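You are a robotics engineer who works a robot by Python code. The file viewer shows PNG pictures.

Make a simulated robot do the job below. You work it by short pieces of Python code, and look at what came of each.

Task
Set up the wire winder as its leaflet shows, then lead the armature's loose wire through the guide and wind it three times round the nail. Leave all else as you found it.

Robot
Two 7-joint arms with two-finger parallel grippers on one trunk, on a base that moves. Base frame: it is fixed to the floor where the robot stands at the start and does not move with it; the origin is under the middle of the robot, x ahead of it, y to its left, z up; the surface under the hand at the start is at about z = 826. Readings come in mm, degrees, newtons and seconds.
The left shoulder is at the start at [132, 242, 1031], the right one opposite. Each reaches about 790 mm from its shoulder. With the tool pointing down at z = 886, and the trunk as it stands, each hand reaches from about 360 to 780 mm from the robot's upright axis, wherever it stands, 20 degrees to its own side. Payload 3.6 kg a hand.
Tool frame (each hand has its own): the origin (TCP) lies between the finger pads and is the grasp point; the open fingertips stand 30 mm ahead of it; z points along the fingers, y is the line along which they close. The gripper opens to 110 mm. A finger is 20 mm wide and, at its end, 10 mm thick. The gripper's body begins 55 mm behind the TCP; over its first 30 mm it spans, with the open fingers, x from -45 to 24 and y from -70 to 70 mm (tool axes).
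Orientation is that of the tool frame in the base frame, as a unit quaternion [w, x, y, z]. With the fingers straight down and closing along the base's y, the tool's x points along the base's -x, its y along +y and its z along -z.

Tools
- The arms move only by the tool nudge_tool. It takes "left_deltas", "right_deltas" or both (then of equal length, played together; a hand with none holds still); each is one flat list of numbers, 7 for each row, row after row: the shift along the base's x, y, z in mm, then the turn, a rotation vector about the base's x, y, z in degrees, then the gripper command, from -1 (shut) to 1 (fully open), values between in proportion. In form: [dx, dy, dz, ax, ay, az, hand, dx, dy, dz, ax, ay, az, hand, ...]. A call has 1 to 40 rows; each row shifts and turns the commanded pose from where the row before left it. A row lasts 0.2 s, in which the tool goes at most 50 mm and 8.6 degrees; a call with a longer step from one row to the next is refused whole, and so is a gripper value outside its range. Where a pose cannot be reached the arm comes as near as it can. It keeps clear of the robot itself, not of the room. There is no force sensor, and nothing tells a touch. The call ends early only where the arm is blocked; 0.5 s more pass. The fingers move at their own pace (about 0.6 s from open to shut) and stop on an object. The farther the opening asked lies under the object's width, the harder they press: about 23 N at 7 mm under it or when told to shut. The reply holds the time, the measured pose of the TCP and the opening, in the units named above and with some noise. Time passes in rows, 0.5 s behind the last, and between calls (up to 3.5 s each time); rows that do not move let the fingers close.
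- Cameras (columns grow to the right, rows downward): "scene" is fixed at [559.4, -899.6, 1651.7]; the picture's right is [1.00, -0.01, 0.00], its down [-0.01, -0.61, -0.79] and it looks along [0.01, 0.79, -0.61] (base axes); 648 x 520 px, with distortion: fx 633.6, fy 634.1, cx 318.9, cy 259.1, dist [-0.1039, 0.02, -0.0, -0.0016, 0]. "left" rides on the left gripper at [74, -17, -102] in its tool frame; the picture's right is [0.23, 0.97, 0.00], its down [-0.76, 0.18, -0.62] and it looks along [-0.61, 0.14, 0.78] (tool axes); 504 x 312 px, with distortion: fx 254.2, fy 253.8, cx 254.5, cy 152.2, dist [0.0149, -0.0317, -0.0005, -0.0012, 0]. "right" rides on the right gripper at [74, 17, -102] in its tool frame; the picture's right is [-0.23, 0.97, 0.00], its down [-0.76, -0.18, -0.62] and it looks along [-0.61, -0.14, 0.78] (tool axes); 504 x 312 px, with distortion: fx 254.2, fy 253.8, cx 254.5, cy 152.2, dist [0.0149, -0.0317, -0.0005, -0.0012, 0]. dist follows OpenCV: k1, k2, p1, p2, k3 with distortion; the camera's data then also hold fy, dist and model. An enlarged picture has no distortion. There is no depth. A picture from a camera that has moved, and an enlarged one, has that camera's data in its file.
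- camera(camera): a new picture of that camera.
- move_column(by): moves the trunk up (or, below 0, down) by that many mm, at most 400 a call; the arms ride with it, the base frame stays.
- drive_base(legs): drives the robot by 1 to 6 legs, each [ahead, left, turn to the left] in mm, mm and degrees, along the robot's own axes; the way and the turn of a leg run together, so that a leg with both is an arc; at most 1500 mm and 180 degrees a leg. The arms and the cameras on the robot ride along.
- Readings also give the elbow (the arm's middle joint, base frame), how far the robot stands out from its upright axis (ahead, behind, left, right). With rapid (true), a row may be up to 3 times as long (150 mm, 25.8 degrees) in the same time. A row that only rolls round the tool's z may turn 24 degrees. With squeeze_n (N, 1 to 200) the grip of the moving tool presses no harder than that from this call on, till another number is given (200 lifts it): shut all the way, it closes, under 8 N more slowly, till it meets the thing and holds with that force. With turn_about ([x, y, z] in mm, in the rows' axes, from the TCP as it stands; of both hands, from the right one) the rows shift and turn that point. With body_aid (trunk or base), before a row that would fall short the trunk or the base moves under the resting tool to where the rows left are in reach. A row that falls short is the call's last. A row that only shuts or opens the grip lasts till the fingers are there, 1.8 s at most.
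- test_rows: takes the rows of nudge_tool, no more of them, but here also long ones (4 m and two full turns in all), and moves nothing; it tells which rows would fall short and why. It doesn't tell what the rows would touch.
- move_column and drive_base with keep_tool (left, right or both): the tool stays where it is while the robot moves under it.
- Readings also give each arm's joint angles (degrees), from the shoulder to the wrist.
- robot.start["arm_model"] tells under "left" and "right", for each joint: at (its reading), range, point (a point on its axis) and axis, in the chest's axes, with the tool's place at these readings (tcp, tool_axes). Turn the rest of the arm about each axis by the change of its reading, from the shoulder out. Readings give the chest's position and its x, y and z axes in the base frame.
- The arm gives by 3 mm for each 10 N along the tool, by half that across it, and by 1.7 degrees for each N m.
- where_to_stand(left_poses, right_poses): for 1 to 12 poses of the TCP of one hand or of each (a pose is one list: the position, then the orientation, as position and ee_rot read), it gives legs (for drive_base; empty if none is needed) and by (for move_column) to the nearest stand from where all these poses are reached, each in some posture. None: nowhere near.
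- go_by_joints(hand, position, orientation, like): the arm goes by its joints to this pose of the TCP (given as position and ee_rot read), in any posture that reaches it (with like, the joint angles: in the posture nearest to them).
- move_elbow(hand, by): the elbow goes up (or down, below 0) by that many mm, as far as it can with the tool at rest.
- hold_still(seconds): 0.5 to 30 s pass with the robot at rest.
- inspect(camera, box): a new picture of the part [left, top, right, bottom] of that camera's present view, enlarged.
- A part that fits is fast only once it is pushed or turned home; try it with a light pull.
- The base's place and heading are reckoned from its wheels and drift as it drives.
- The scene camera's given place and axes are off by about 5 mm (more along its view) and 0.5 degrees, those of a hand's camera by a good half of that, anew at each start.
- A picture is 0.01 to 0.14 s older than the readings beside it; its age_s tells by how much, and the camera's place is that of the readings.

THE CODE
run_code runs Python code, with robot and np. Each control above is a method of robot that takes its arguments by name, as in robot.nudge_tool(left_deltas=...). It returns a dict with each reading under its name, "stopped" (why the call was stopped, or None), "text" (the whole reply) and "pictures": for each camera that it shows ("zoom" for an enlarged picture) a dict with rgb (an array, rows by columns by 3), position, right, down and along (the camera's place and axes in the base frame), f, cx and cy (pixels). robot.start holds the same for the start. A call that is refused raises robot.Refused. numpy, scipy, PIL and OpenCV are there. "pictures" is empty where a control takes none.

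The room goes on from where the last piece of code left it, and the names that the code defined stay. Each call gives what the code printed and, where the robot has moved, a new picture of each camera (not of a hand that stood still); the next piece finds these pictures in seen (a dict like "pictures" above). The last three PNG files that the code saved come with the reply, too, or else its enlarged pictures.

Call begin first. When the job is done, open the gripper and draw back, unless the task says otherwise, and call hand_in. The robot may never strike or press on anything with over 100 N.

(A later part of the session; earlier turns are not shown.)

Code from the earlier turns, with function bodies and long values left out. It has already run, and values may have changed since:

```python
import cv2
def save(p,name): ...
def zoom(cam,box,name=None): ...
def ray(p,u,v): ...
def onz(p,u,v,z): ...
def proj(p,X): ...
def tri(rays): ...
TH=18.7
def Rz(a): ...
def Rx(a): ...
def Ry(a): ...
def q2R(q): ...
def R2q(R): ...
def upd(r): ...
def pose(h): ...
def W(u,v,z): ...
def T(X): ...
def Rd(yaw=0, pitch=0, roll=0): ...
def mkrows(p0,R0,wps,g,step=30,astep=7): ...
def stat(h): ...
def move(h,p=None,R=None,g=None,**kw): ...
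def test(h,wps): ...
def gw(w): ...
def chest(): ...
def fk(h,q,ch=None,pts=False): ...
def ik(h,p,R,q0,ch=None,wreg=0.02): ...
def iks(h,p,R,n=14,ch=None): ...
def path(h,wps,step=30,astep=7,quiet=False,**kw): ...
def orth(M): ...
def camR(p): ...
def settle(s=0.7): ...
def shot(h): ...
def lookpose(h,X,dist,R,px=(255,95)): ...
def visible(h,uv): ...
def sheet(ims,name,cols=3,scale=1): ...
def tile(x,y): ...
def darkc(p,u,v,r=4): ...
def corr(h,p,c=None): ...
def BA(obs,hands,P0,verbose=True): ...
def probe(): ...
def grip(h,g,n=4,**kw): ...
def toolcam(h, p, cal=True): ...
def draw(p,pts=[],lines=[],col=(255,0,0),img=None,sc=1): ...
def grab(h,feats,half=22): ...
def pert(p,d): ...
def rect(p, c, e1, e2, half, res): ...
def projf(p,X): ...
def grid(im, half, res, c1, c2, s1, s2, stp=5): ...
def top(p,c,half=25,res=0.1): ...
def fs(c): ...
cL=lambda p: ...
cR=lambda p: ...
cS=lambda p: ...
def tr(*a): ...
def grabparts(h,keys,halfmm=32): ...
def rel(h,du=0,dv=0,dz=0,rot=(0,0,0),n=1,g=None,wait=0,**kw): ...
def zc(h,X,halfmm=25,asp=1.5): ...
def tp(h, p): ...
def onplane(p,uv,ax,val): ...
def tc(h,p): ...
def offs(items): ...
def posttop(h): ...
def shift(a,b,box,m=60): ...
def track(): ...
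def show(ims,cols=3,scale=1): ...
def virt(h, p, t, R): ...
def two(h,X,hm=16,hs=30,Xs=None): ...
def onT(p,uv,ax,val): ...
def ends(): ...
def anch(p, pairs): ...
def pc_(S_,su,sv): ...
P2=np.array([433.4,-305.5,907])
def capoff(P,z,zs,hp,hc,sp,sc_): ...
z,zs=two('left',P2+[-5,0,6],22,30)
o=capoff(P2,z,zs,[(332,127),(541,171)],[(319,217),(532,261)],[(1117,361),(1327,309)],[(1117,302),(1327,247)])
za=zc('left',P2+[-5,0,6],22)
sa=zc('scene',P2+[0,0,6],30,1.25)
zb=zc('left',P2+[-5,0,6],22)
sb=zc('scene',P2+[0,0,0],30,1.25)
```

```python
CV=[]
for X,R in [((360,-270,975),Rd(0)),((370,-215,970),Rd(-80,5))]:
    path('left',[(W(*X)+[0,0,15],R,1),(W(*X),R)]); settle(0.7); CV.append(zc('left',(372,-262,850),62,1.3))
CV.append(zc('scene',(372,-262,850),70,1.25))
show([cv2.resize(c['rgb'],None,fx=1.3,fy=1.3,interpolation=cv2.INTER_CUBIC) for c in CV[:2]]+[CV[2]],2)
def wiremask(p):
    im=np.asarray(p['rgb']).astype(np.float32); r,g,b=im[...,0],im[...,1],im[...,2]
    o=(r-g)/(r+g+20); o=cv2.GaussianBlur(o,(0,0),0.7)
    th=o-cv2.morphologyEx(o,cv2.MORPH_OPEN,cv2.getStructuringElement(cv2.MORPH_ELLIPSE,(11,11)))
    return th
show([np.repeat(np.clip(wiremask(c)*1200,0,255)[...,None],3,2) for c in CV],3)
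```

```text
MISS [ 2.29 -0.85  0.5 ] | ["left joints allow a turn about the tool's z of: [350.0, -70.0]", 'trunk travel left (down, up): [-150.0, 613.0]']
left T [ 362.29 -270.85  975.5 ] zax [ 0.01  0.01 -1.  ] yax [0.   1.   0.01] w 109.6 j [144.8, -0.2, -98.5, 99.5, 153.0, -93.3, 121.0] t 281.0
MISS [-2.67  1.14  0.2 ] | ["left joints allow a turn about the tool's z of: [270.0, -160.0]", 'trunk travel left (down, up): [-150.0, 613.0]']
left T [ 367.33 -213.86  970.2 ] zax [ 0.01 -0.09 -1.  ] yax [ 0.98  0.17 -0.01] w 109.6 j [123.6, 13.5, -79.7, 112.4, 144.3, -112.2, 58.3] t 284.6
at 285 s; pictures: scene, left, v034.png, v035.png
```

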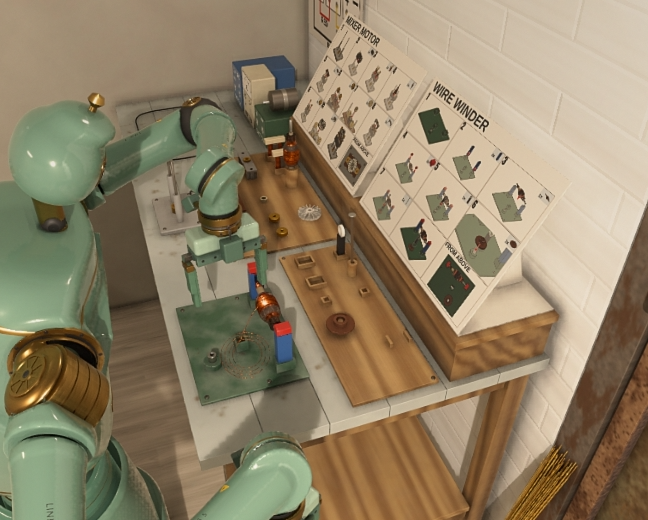

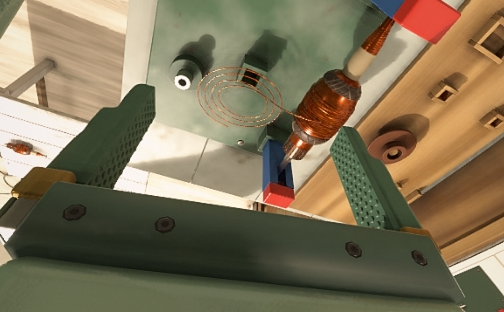

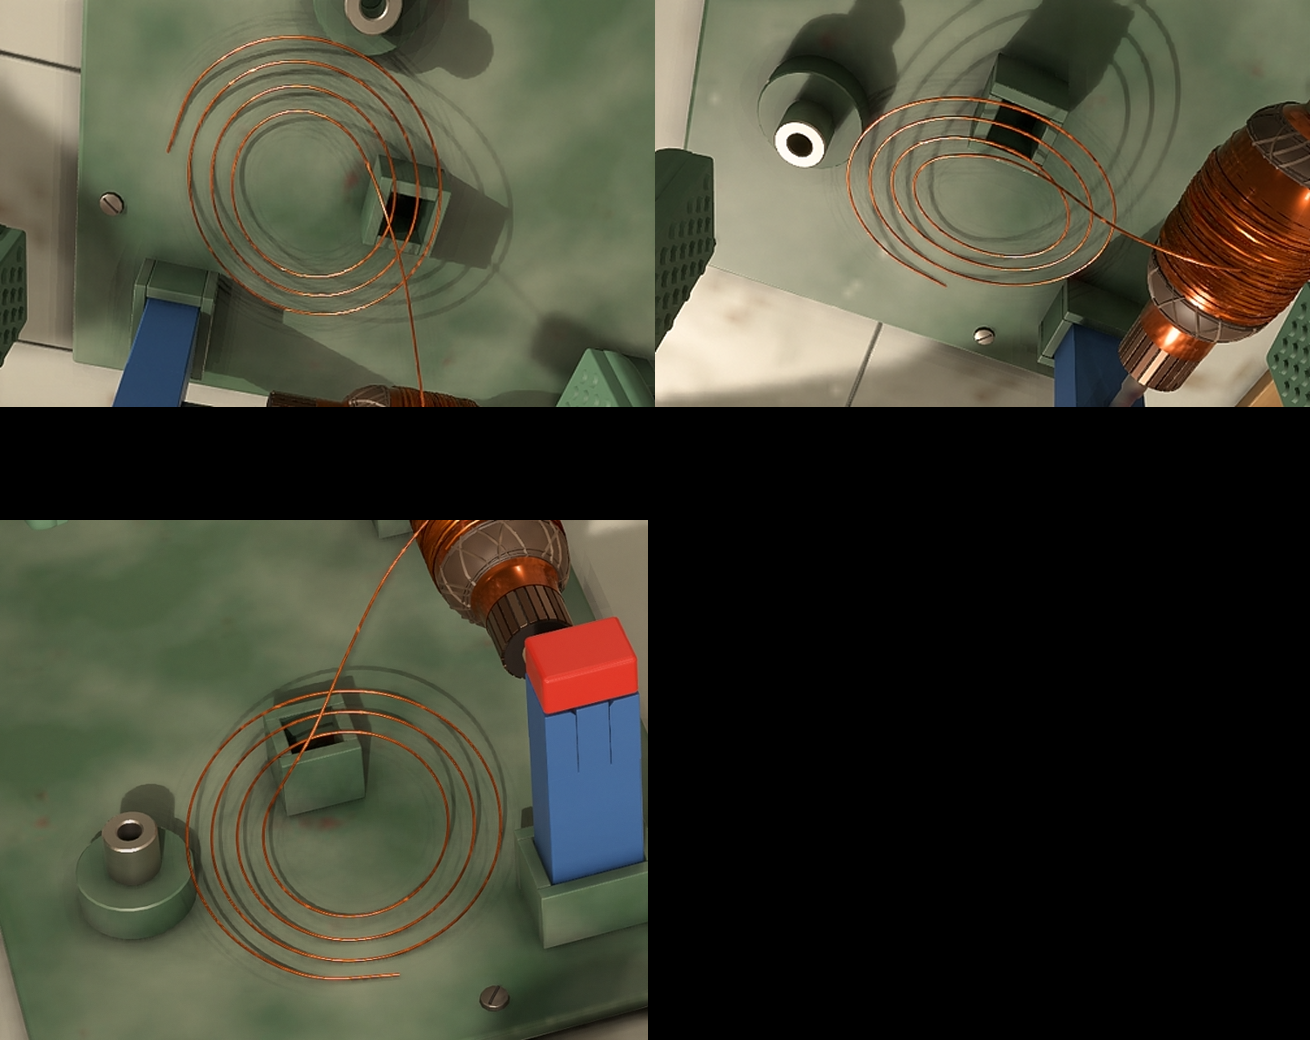

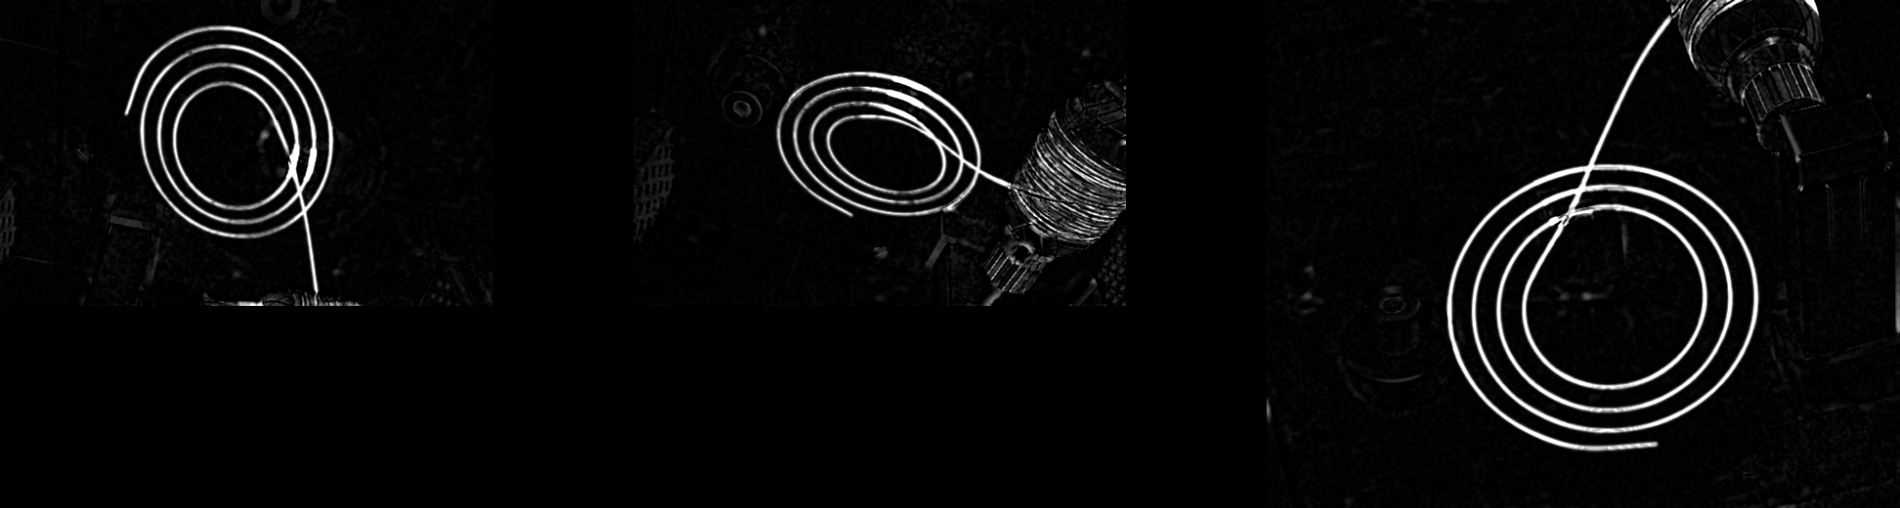

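```python
from scipy import ndimage as ndi
def wdt(p,thr=0.07):
    th=wiremask(p); g=cv2.GaussianBlur(th,(0,0),1.0)
    gxx=cv2.Sobel(g,cv2.CV_32F,2,0,ksize=3);gyy=cv2.Sobel(g,cv2.CV_32F,0,2,ksize=3);gxy=cv2.Sobel(g,cv2.CV_32F,1,1,ksize=3)
    ang=0.5*np.arctan2(2*gxy,gxx-gyy)+np.pi/2; nx,ny=np.cos(ang),np.sin(ang)
    yy,xx=np.mgrid[:g.shape[0],:g.shape[1]].astype(np.float32)
    a=cv2.remap(g,(xx+nx).astype(np.float32),(yy+ny).astype(np.float32),cv2.INTER_LINEAR); b=cv2.remap(g,(xx-nx).astype(np.float32),(yy-ny).astype(np.float32),cv2.INTER_LINEAR)
    sk=(g>=a)&(g>=b)&(g>thr)
    return ndi.distance_transform_edt(~sk).astype(np.float32)
def wcost(views,dts,X,cap=2.0,sh=None):
    Xw=X@Rz(TH).T; out=[]
    for i,(p,dt) in enumerate(zip(views,dts)):
        uv=projf(p,Xw)+(0 if sh is None else sh[i]); dep=(Xw-p['position'])@p['along']
        d=ndi.map_coordinates(dt,[uv[:,1],uv[:,0]],order=1,cval=1e3)*dep/p['f']
        out.append(np.minimum(d,cap)**2)
    return np.array(out)
def trace(views,X0,d0,L,ds=3.0,beam=300,kpen=6.0,cap=2.0,thr=0.07):
    dts=[wdt(p,thr) for p in views]; rs=np.random.RandomState(0)
    P=[np.array(X0,float)+rs.randn(beam,3)*0.4]; D=np.array(d0,float)/np.linalg.norm(d0)+rs.randn(beam,3)*0.25; D/=np.linalg.norm(D,axis=1)[:,None]
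    C=np.zeros(beam); par=[]; loc=[]
    for s_ in range(int(L/ds)):
        m=24; idx=np.repeat(np.arange(len(C)),m); dd=rs.randn(len(idx),3)*rs.choice([0.06,0.15,0.35],len(idx))[:,None]
        Dn=D[idx]+dd; Dn/=np.linalg.norm(Dn,axis=1)[:,None]; Xn=P[-1][idx]+ds*Dn
        lc=wcost(views,dts,Xn,cap).sum(0); c=C[idx]+lc+kpen*((Dn-D[idx])**2).sum(1)*3/ds
        o=np.argsort(c); key=np.c_[np.round(Xn[o]/0.6),np.round(Dn[o]/0.25)].astype(int); _,ui=np.unique(key,axis=0,return_index=True); o=o[np.sort(ui)][:beam]
        P.append(Xn[o]); D=Dn[o]; C=c[o]; par.append(idx[o]); loc.append(lc[o])
    i=0; out=[P[-1][0]]; lo=[]
    for s_ in range(len(par)-1,-1,-1):
        lo.append(loc[s_][i]); i=par[s_][i]; out.append(P[s_][i])
    return np.array(out[::-1]),np.array(lo[::-1])
def overlay(p,Wr,sc=1.3,col=(0,255,255),lab=50,ds=3):
    im=cv2.resize(np.asarray(p['rgb']).astype(np.uint8),None,fx=sc,fy=sc,interpolation=cv2.INTER_CUBIC); uv=(projf(p,Wr@Rz(TH).T)+0.5)*sc-0.5
    for i,a in enumerate(uv):
        cv2.circle(im,(int(a[0]),int(a[1])),1,col,-1)
        if lab and int(i*ds//lab)!=int((i-1)*ds//lab): cv2.putText(im,str(int(i*ds)),(int(a[0])+3,int(a[1])-3),0,0.4,(255,255,0),1)
    return im
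E,e=tr((CV[0],(168/1.3,152/1.3)),(CV[1],((946-655)/1.3,286/1.3)),(CV[2],(400,454))); print(E,e)
WR,lo=trace(CV,E,(-0.8,0.5,0),880)
print(np.c_[np.arange(len(WR))*3,WR][::10].round(1)); print(lo[::10].round(1))
show([overlay(CV[0],WR),overlay(CV[1],WR),overlay(CV[2],WR,1)],3)
```

```text
[ 376.23 -314.01  826.69] [0.36 0.56 0.8 ]
[[   0.   376.  -314.2  826.7]
 [  30.   348.  -304.5  829.3]
 [  60.   331.9 -280.8  836.2]
 [  90.   334.7 -252.   841.2]
 [ 120.   355.2 -232.4  849. ]
 [ 150.   384.4 -229.6  851.1]
 [ 180.   408.3 -246.   847.7]
 [ 210.   416.7 -272.2  837.4]
 [ 240.   403.1 -297.   830.3]
 [ 270.   375.7 -306.7  827. ]
 [ 300.   348.7 -295.9  829.9]
 [ 330.   337.3 -269.9  835.3]
 [ 360.   348.3 -244.6  843.8]
 [ 390.   375.1 -235.   849.6]
 [ 420.   400.9 -248.1  847.4]
 [ 450.   409.  -273.7  836.3]
 [ 480.   392.  -296.   828.7]
 [ 510.   363.1 -296.4  827.7]
 [ 540.   344.7 -275.1  834.2]
 [ 570.   353.4 -249.3  843.2]
 [ 600.   380.8 -243.2  848.9]
 [ 630.   400.9 -262.3  843.1]
 [ 660.   393.1 -286.9  832.1]
 [ 690.   365.2 -290.   829. ]
 [ 720.   351.7 -266.9  835.2]
 [ 750.   367.5 -246.7  847.9]
 [ 780.   385.  -235.7  869.3]
 [ 810.   401.8 -228.4  892.9]
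 [ 840.   427.3 -231.8  903.9]
 [ 870.   449.6 -226.2  890.2]]
[0.  0.2 0.5 0.1 0.  0.1 0.2 0.  0.  0.  0.1 0.6 0.  0.3 0.3 0.1 0.  0.1 0.7 0.1 0.1 0.6 1.8 0.1 0.  0.6 0.2 0.2 8.  4.5]
at 285 s; pictures: v036.png
```

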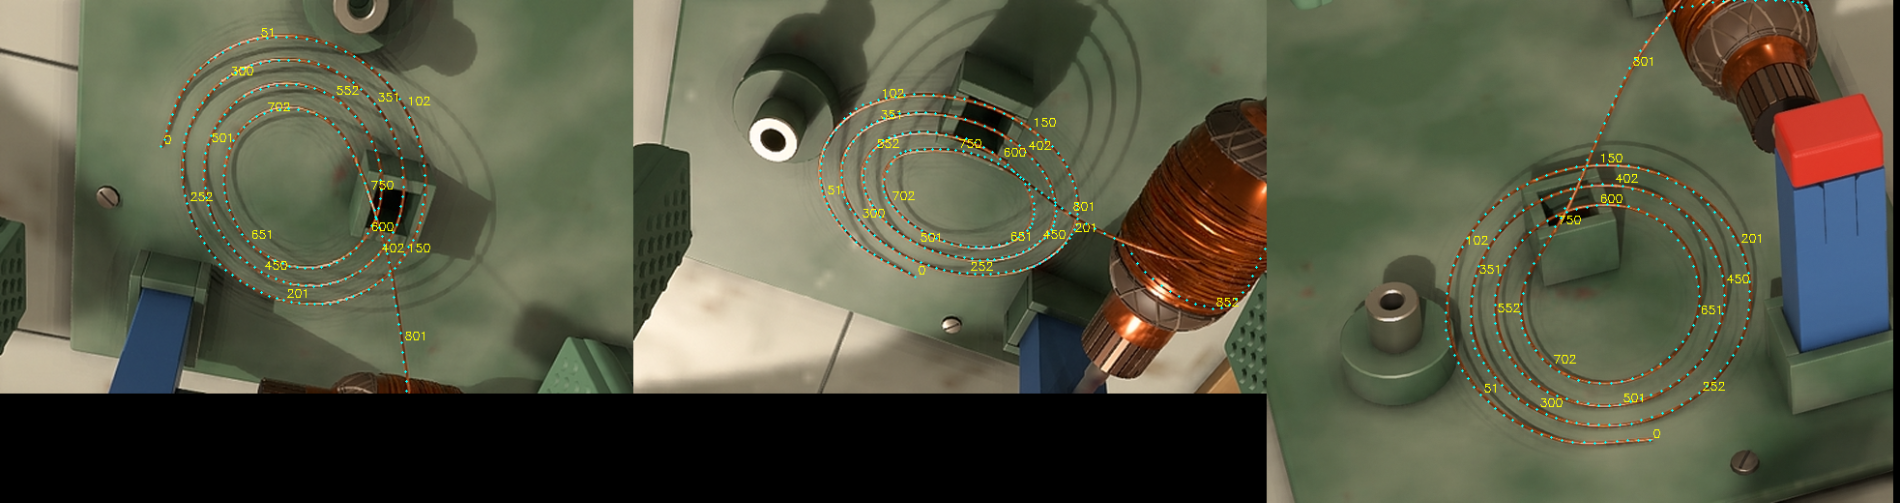

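```python
from scipy.interpolate import UnivariateSpline
def smooth(Wr,ds=3,sig=0.35):
    s=np.arange(len(Wr))*ds; sp=[UnivariateSpline(s,Wr[:,i],s=len(Wr)*sig**2,k=3) for i in range(3)]
    return lambda t,nu=0: np.stack([f(t,nu) for f in sp],-1)
WR0=WR.copy(); wf=smooth(WR[:272])
for s_ in [0,15,25,35,45,55,65,295,305,315]: print(s_,wf(s_),wf(s_,1))
path('left',[(W(370,-120,990),Rd(-70,20))])
Pg=wf(45); tg=-wf(45,1); yaw=np.degrees(np.arctan2(tg[1],tg[0])); print(yaw)
nout=np.array([tg[1],-tg[0],0]); nout/=np.linalg.norm(nout); print(nout)
G=Pg+2.5*nout; G[2]=Pg[2]-3.3+30; print(G)
path('right',[(W(330,-600,980),Rd(-60),gw(12)),(W(340,-450,980),Rd(yaw)),(W(G[0],G[1],960),Rd(yaw)),(W(G[0],G[1],G[2]+15),Rd(yaw))]); settle(0.7)
z=zc('right',Pg,22); zl=zc('left',Pg,30); print(T(tp('right',z)[0])-G)
show([z,zl],2,1.5)
```

```text
0 [ 376.23 -312.6   827.46] [-1.02 -0.15 -0.13]
15 [ 361.28 -311.49  827.25] [-0.96  0.28  0.09]
25 [ 352.17 -307.49  828.59] [-0.86  0.51  0.17]
35 [ 344.22 -301.43  830.58] [-0.72  0.69  0.22]
45 [ 337.83 -293.78  832.75] [-0.55  0.83  0.21]
55 [ 333.41 -285.    834.66] [-0.33  0.92  0.17]
65 [ 331.18 -275.56  836.24] [-0.12  0.96  0.16]
295 [ 352.26 -299.12  829.04] [-0.8   0.56  0.17]
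305 [ 345.17 -292.57  831.09] [-0.6   0.75  0.25]
315 [ 340.34 -284.28  833.67] [-0.36  0.9   0.23]
left T [ 369.88 -119.92  989.7 ] zax [ 0.12 -0.32 -0.94] yax [0.94 0.34 0.  ] w 109.6 j [117.1, 38.9, -69.0, 131.2, 137.4, -105.3, 59.3] t 286.5
-56.6069090780369
[-0.83 -0.55  0.  ]
[ 335.74 -295.15  859.45]
right T [ 335.29 -295.08  874.8 ] zax [ 0.   -0.01 -1.  ] yax [0.84 0.55 0.  ] w 12.5 j [122.3, 32.1, -93.5, 136.3, -111.2, 101.9, -52.0] t 291.1
[-2.72 -0.99 15.8 ]
at 292 s; pictures: scene, right, left, v037.png
```

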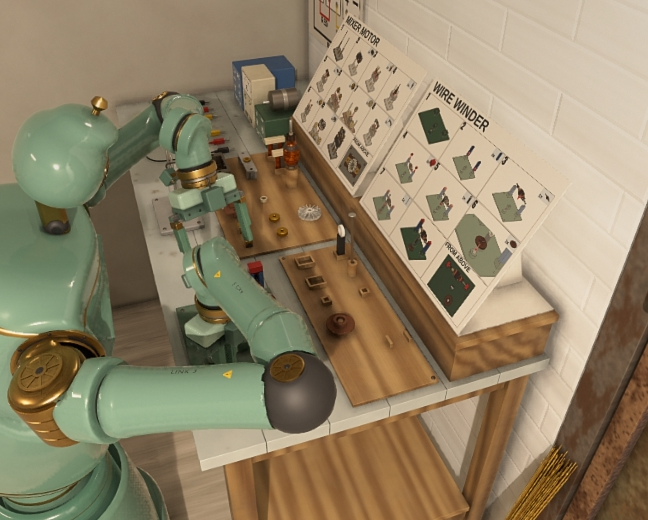

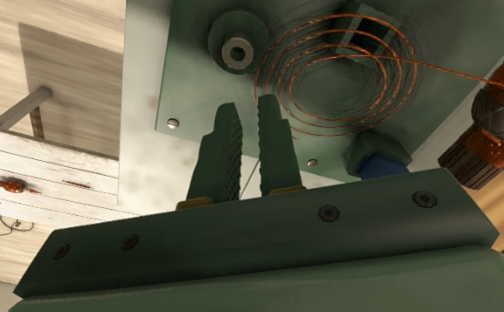

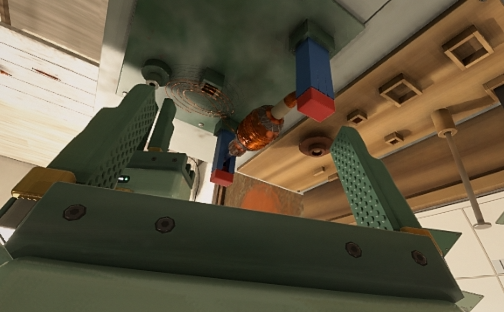

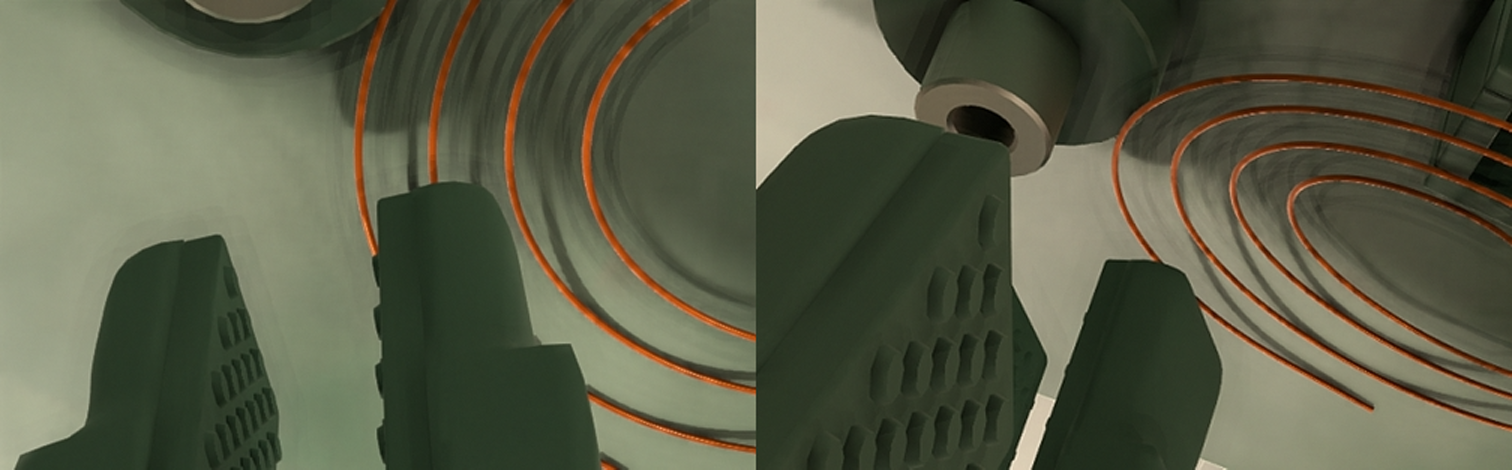

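```python
t,R=tp('right',z)
for uv,zz in [((358,150),832.7),((375,250),830.5),((380,20),834.8),((433,150),832),((510,150),832)]:
    X=onz(z,uv[0]/1.5,uv[1]/1.5,zz); print(T(X),R.T@(X-t))
```

```text
[ 332.62 -286.13  832.7 ] [ 8.8   5.08 42.52]
[ 338.08 -296.2   830.5 ] [-2.61  4.11 44.77]
[ 329.96 -273.46  834.8 ] [20.84  9.81 40.37]
[ 339.19 -284.1   832.  ] [ 6.89 11.68 43.24]
[ 345.82 -281.7   832.  ] [ 5.26 18.54 43.26]
at 292 s; pictures: none, as the robot has not moved
```

```python
rel('right',1.9*0.84,1.9*0.55,0); rel('right',0,0,-15.8,n=4,wait=2); stat('right')
z0=zc('right',Pg,22); zl0=zc('left',Pg,30)
print(grip('right',-1,n=3)); z1=zc('right',Pg,22); zl1=zc('left',Pg,30)
show([z0,zl0,z1,zl1],2,1.3)
```

```text
right T [ 336.08 -296.19  859.2 ] zax [ 0. -0. -1.] yax [0.84 0.55 0.  ] w 12.5 j [120.6, 31.8, -95.5, 136.1, -113.7, 100.6, -51.3] t 293.5
0.0
at 295 s; pictures: scene, right, v038.png
```

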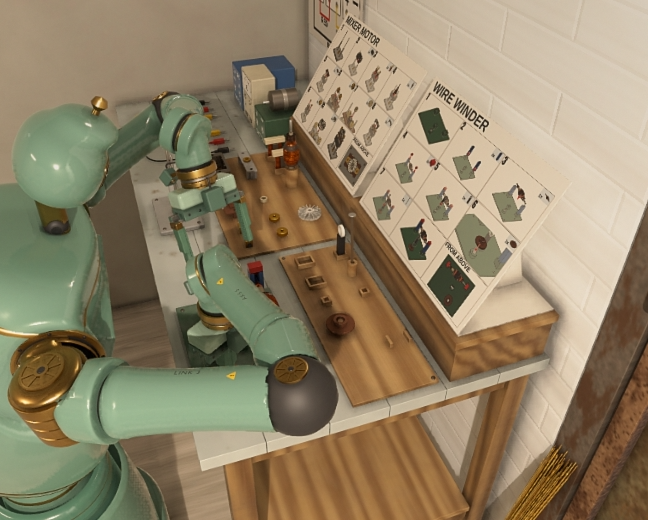

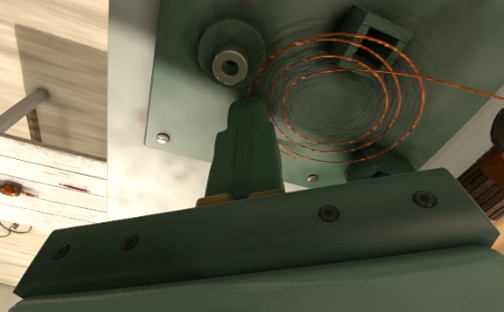

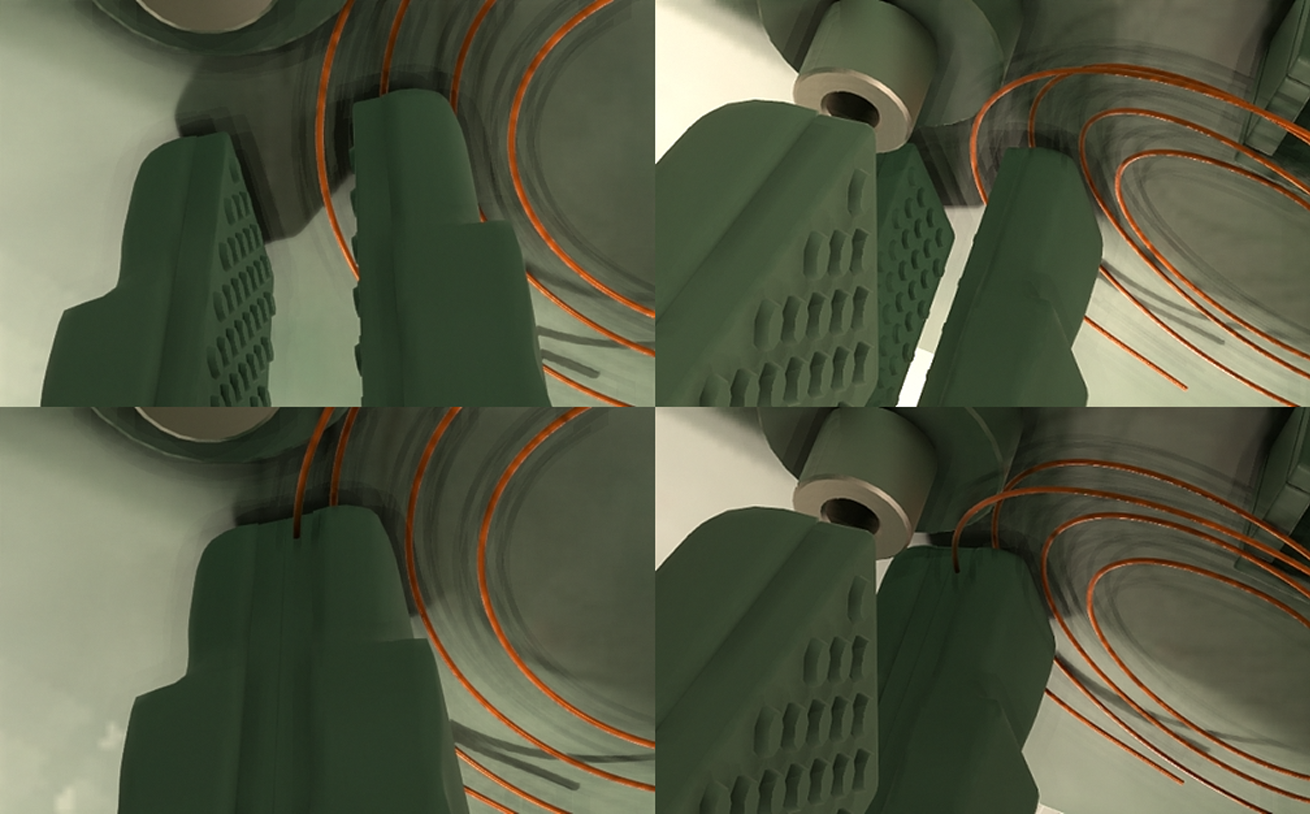

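```python
rel('right',0,-10,40,n=6,wait=2); stat('right')
z1=zc('right',(365,-270,860),55); zl1=zc('left',(365,-275,860),62)
show([z1,zl1],2,1.6)
```

```text
right T [ 336.11 -303.9   899.1 ] zax [ 0. -0. -1.] yax [0.84 0.55 0.  ] w 0.0 j [124.7, 34.3, -92.1, 135.7, -107.9, 103.2, -55.3] t 296.2
at 296 s; pictures: scene, right, v039.png
```

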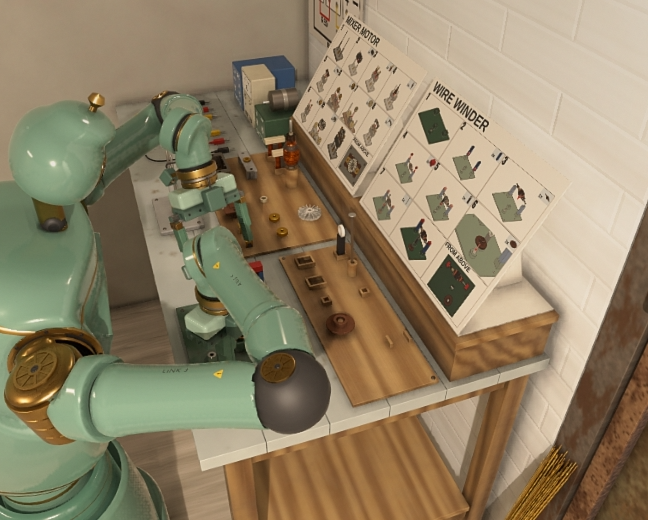

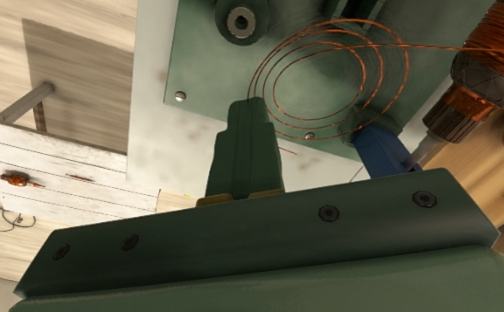

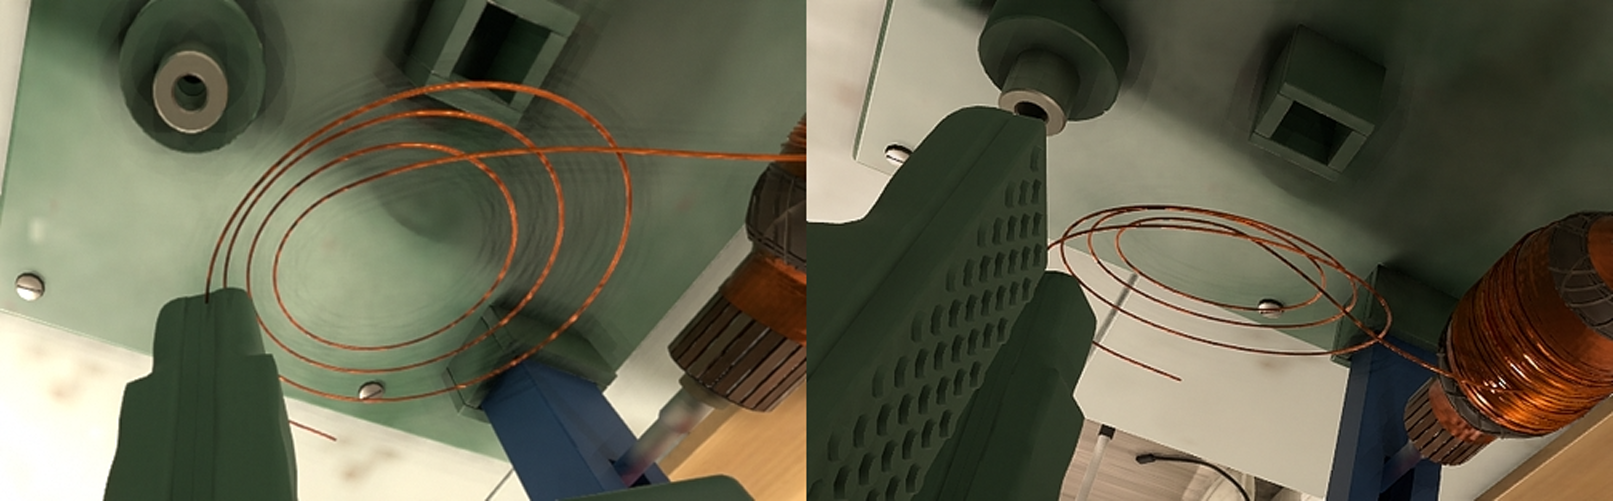

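```python
move('right',W(340,-375,893),Rd(-80),step=10,astep=4)
move('left',W(385,-200,1000),Rd(-80,5)); settle(0.5)
z1=shot('right'); zl1=zc('left',(375,-300,865),85)
show([z1,zl1],2,1.6)
```

```text
MISS [ 0.35 -2.45 -1.3 ] | ["right joints allow a turn about the tool's z of: [250.0, -130.0]", 'trunk travel left (down, up): [-150.0, 613.0]']
right T [ 340.35 -377.45  891.7 ] zax [-0.  0. -1.] yax [ 0.98  0.18 -0.  ] w 0.0 j [124.5, 51.1, -94.0, 140.7, -110.4, 106.1, -45.3] t 298.3
MISS [ 0.29  0.86 -1.8 ] | ["left joints allow a turn about the tool's z of: [260.0, -160.0]", 'trunk travel left (down, up): [-150.0, 613.0]']
left T [ 385.29 -199.14  998.2 ] zax [ 0.01 -0.08 -1.  ] yax [ 0.98  0.17 -0.  ] w 109.6 j [127.0, 15.9, -78.9, 108.7, 149.7, -115.5, 55.0] t 299.5
at 300 s; pictures: scene, right, left, v040.png
```

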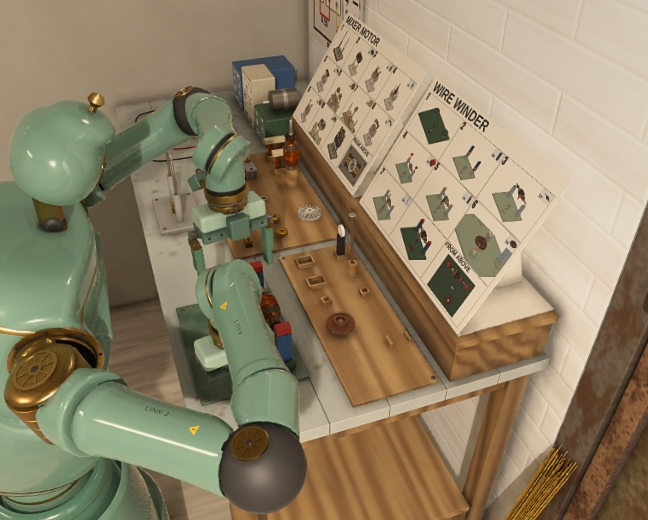

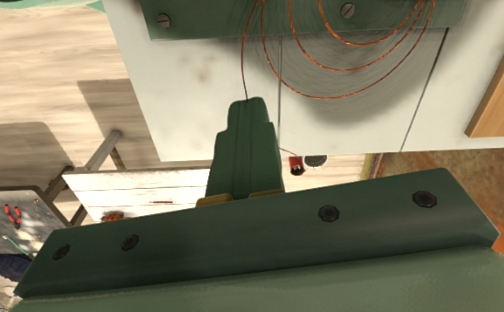

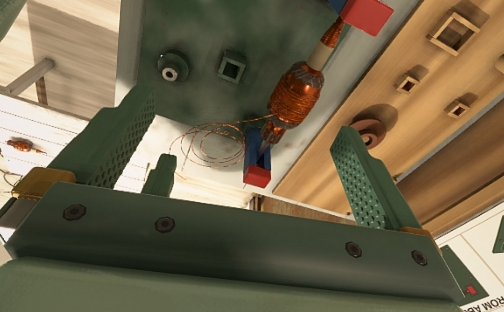

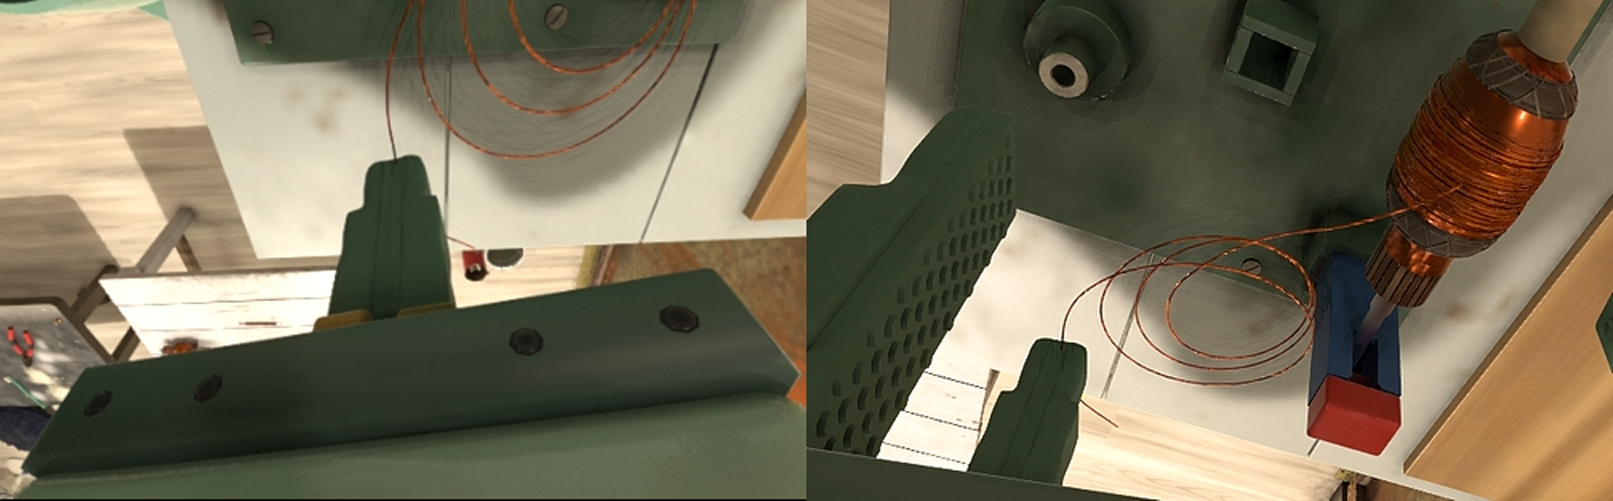

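```python
WV=[zc('left',(380,-315,865),62)]
move('left',W(440,-265,1010),Rd(-135,0)); settle(0.7); WV.append(zc('left',(380,-315,865),62))
WV.append(cR(zoom('right',[200,0,504,190])))
def gpt(h,x=10,zz=26):
    t,R=pose(h); return T(t+R@np.array([x,0,zz])),T(R[:,0])
X0,d0=gpt('right'); print(X0,d0)
WR,lo=trace(WV,X0,d0,780,beam=500)
print(np.c_[np.arange(len(WR))*3,WR][::10].round(1)); print(lo[::10].round(1))
show([overlay(v,WR,1.8) for v in WV],2)
```

```text
MISS [-0.71  2.08  0.3 ] | ["left joints allow a turn about the tool's z of: [200.0, -200.0]", 'trunk travel left (down, up): [-150.0, 613.0]']
left T [ 439.29 -262.92 1010.3 ] zax [ 0.  0. -1.] yax [ 0.71 -0.71 -0.  ] w 109.6 j [120.5, -1.6, -72.7, 82.1, 153.4, -138.5, 5.4] t 302.0
[ 337.41 -366.41  866.43] [-0.18  0.98  0.  ]
[[   0.   337.1 -365.5  865.9]
 [  30.   337.5 -336.8  873.3]
 [  60.   346.8 -317.1  884.4]
 [  90.   359.3 -314.9  909.1]
 [ 120.   372.5 -296.4  928.6]
 [ 150.   389.8 -275.7  940.2]
 [ 180.   401.7 -266.7  921.9]
 [ 210.   388.4 -276.9  898.2]
 [ 240.   365.5 -291.6  886. ]
 [ 270.   348.8 -313.4  874.2]
 [ 300.   339.3 -337.9  860.1]
 [ 330.   336.1 -362.1  842.7]
 [ 360.   333.8 -384.4  822.8]
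 [ 390.   332.6 -404.8  801.1]
 [ 420.   332.5 -424.2  778.3]
 [ 450.   333.  -442.3  754.5]
 [ 480.   335.5 -459.4  730. ]
 [ 510.   342.3 -473.   704.3]
 [ 540.   347.2 -485.2  677.4]
 [ 570.   360.4 -482.8  654.8]
 [ 600.   370.2 -466.2  674. ]
 [ 630.   363.7 -462.8  701.2]
 [ 660.   360.  -452.8  728.9]
 [ 690.   359.9 -438.6  755.3]
 [ 720.   361.6 -422.9  780.8]
 [ 750.   365.4 -406.7  805.7]
 [ 780.   372.9 -390.4  829.5]]
[8.  2.  1.9 4.  4.  4.  4.  4.  4.  0.1 1.2 0.1 4.1 4.1 4.1 4.1 4.  4.1 4.1 4.3 5.1 4.  4.1 4.  4.  4. ]
at 303 s; pictures: scene, left, v041.png
```

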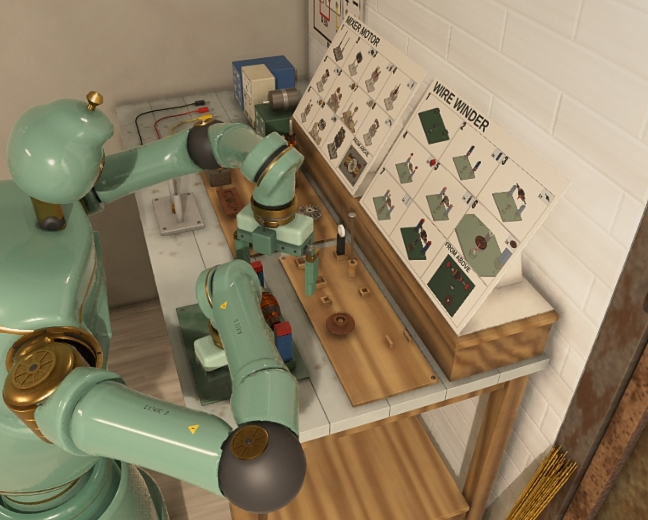

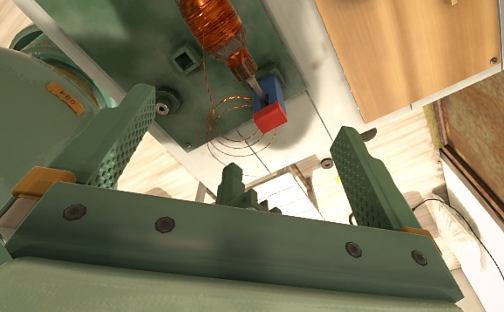

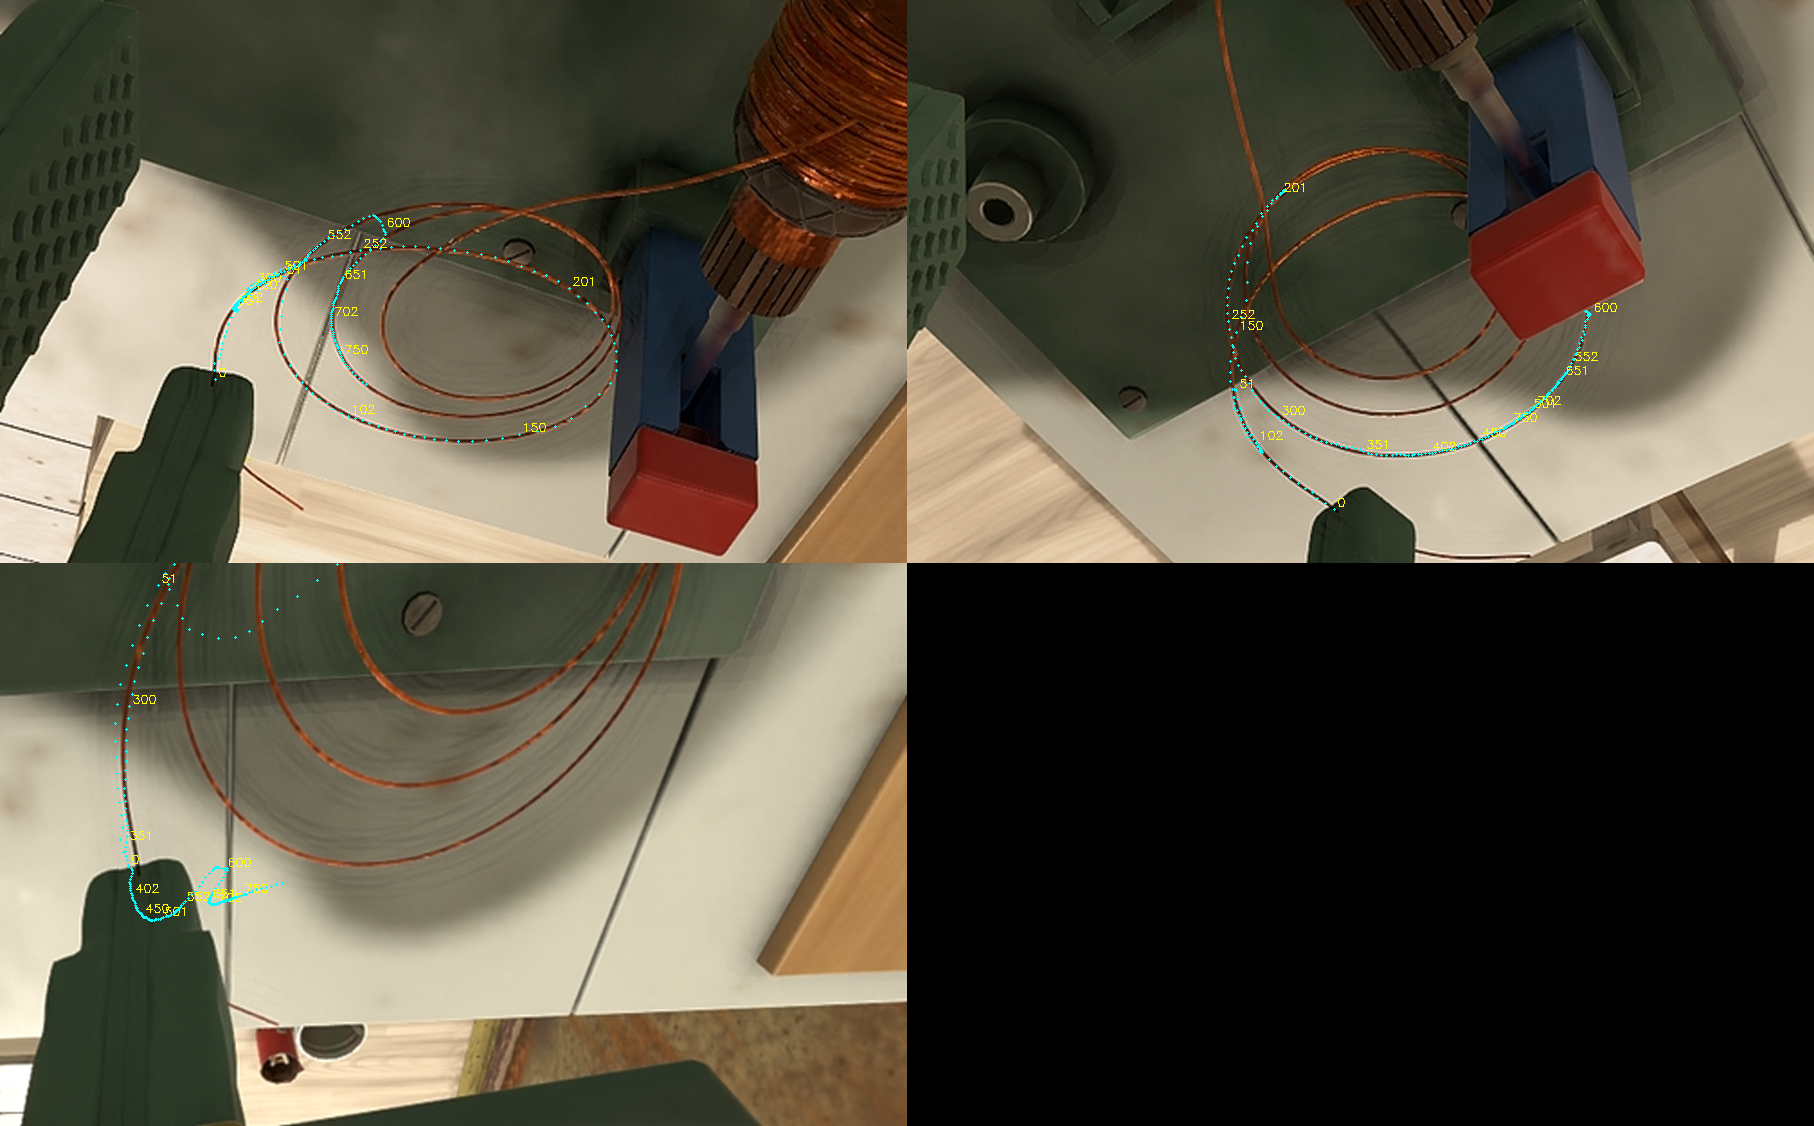

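```python
za=zc('left',(352,-305,868),22)
move('left',W(345,-235,965),Rd(-75,12)); settle(0.7)
zb=zc('left',(362,-305,868),24); zc2=zc('left',(380,-315,865),62)
show([za,zb,zc2],2,1.8)
```

```text
MISS [-0.89 -0.67  2.  ] | ["left joints allow a turn about the tool's z of: [280.0, -150.0]", 'trunk travel left (down, up): [-150.0, 613.0]']
left T [ 344.11 -235.67  967.  ] zax [ 0.06 -0.2  -0.98] yax [0.97 0.26 0.  ] w 109.6 j [122.9, 12.8, -79.5, 118.1, 134.5, -102.2, 64.6] t 304.9
at 306 s; pictures: scene, left, v042.png
```

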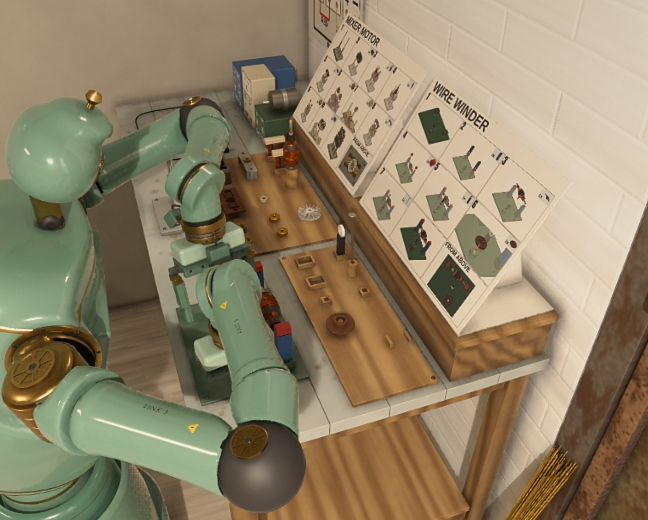

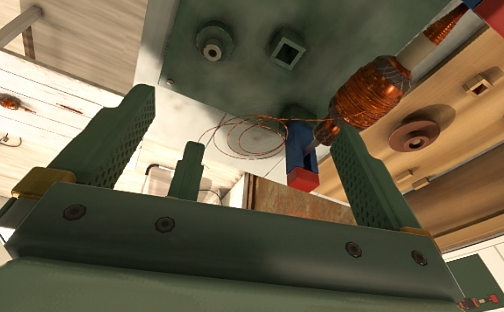

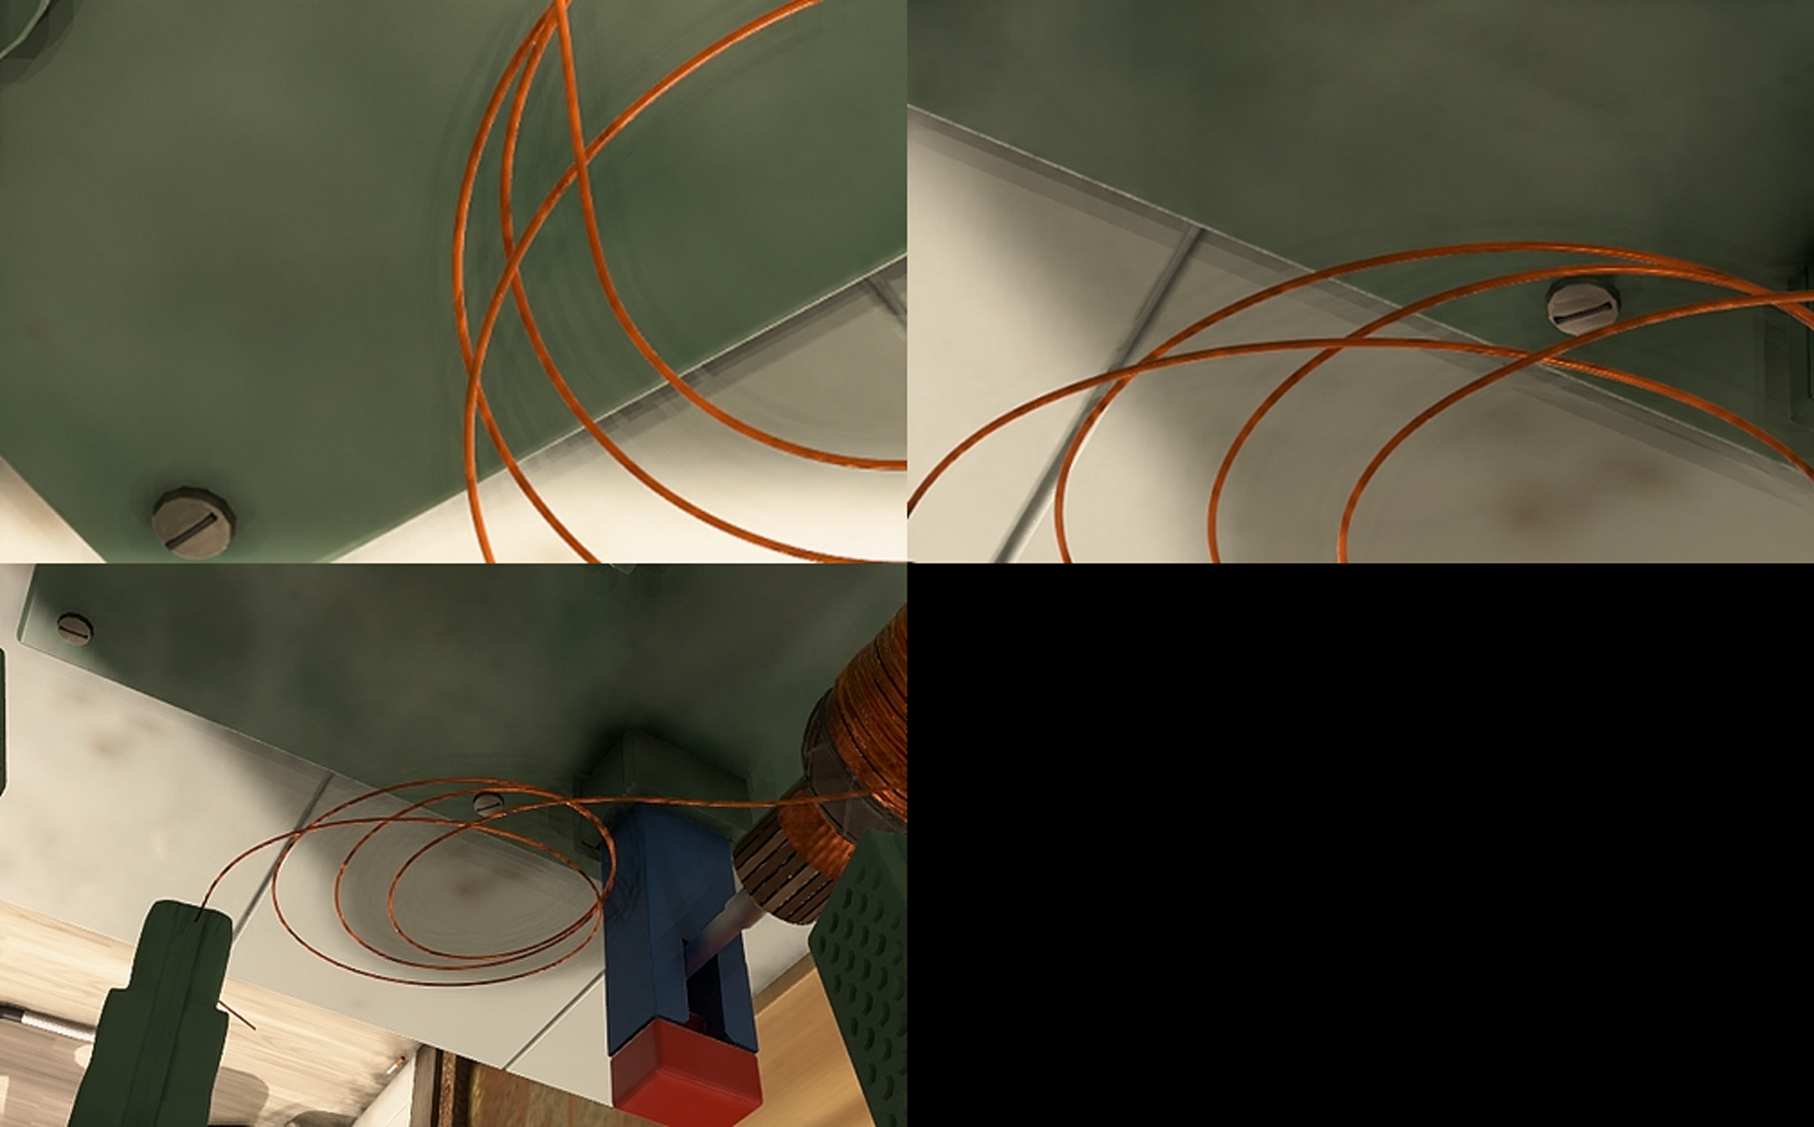

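```python
move('left',W(375,-140,990),Rd(-75,18))
def tipmove(h,Xtip,R,zz=26,**kw): return move(h,W(*Xtip)-zz*R[:,2],R,**kw)
tipmove('right',(337,-308,868),Rd(-62),step=10,astep=4); settle(0.5)
za=zc('left',(375,-280,862),55)
tipmove('right',(337,-308,866),Rd(-62,22),step=10,astep=4); settle(0.5)
zb=zc('left',(375,-280,862),55)
show([za,zb,shot('right')],2,1.8)
```

```text
left T [ 375.32 -140.66  988.8 ] zax [ 0.08 -0.3  -0.95] yax [0.97 0.26 0.  ] w 109.6 j [119.1, 34.3, -72.5, 126.5, 138.2, -104.5, 54.0] t 306.9
right T [ 337.55 -307.45  893.7 ] zax [ 0. -0. -1.] yax [0.88 0.47 0.  ] w 0.0 j [122.7, 35.0, -93.0, 135.8, -110.2, 103.3, -50.6] t 308.8
right T [ 334.2  -300.19  889.7 ] zax [ 0.18 -0.33 -0.93] yax [0.88 0.47 0.  ] w 0.0 j [131.5, 16.6, -101.5, 133.8, -116.6, 114.8, -43.5] t 311.1
at 312 s; pictures: scene, right, left, v043.png
```

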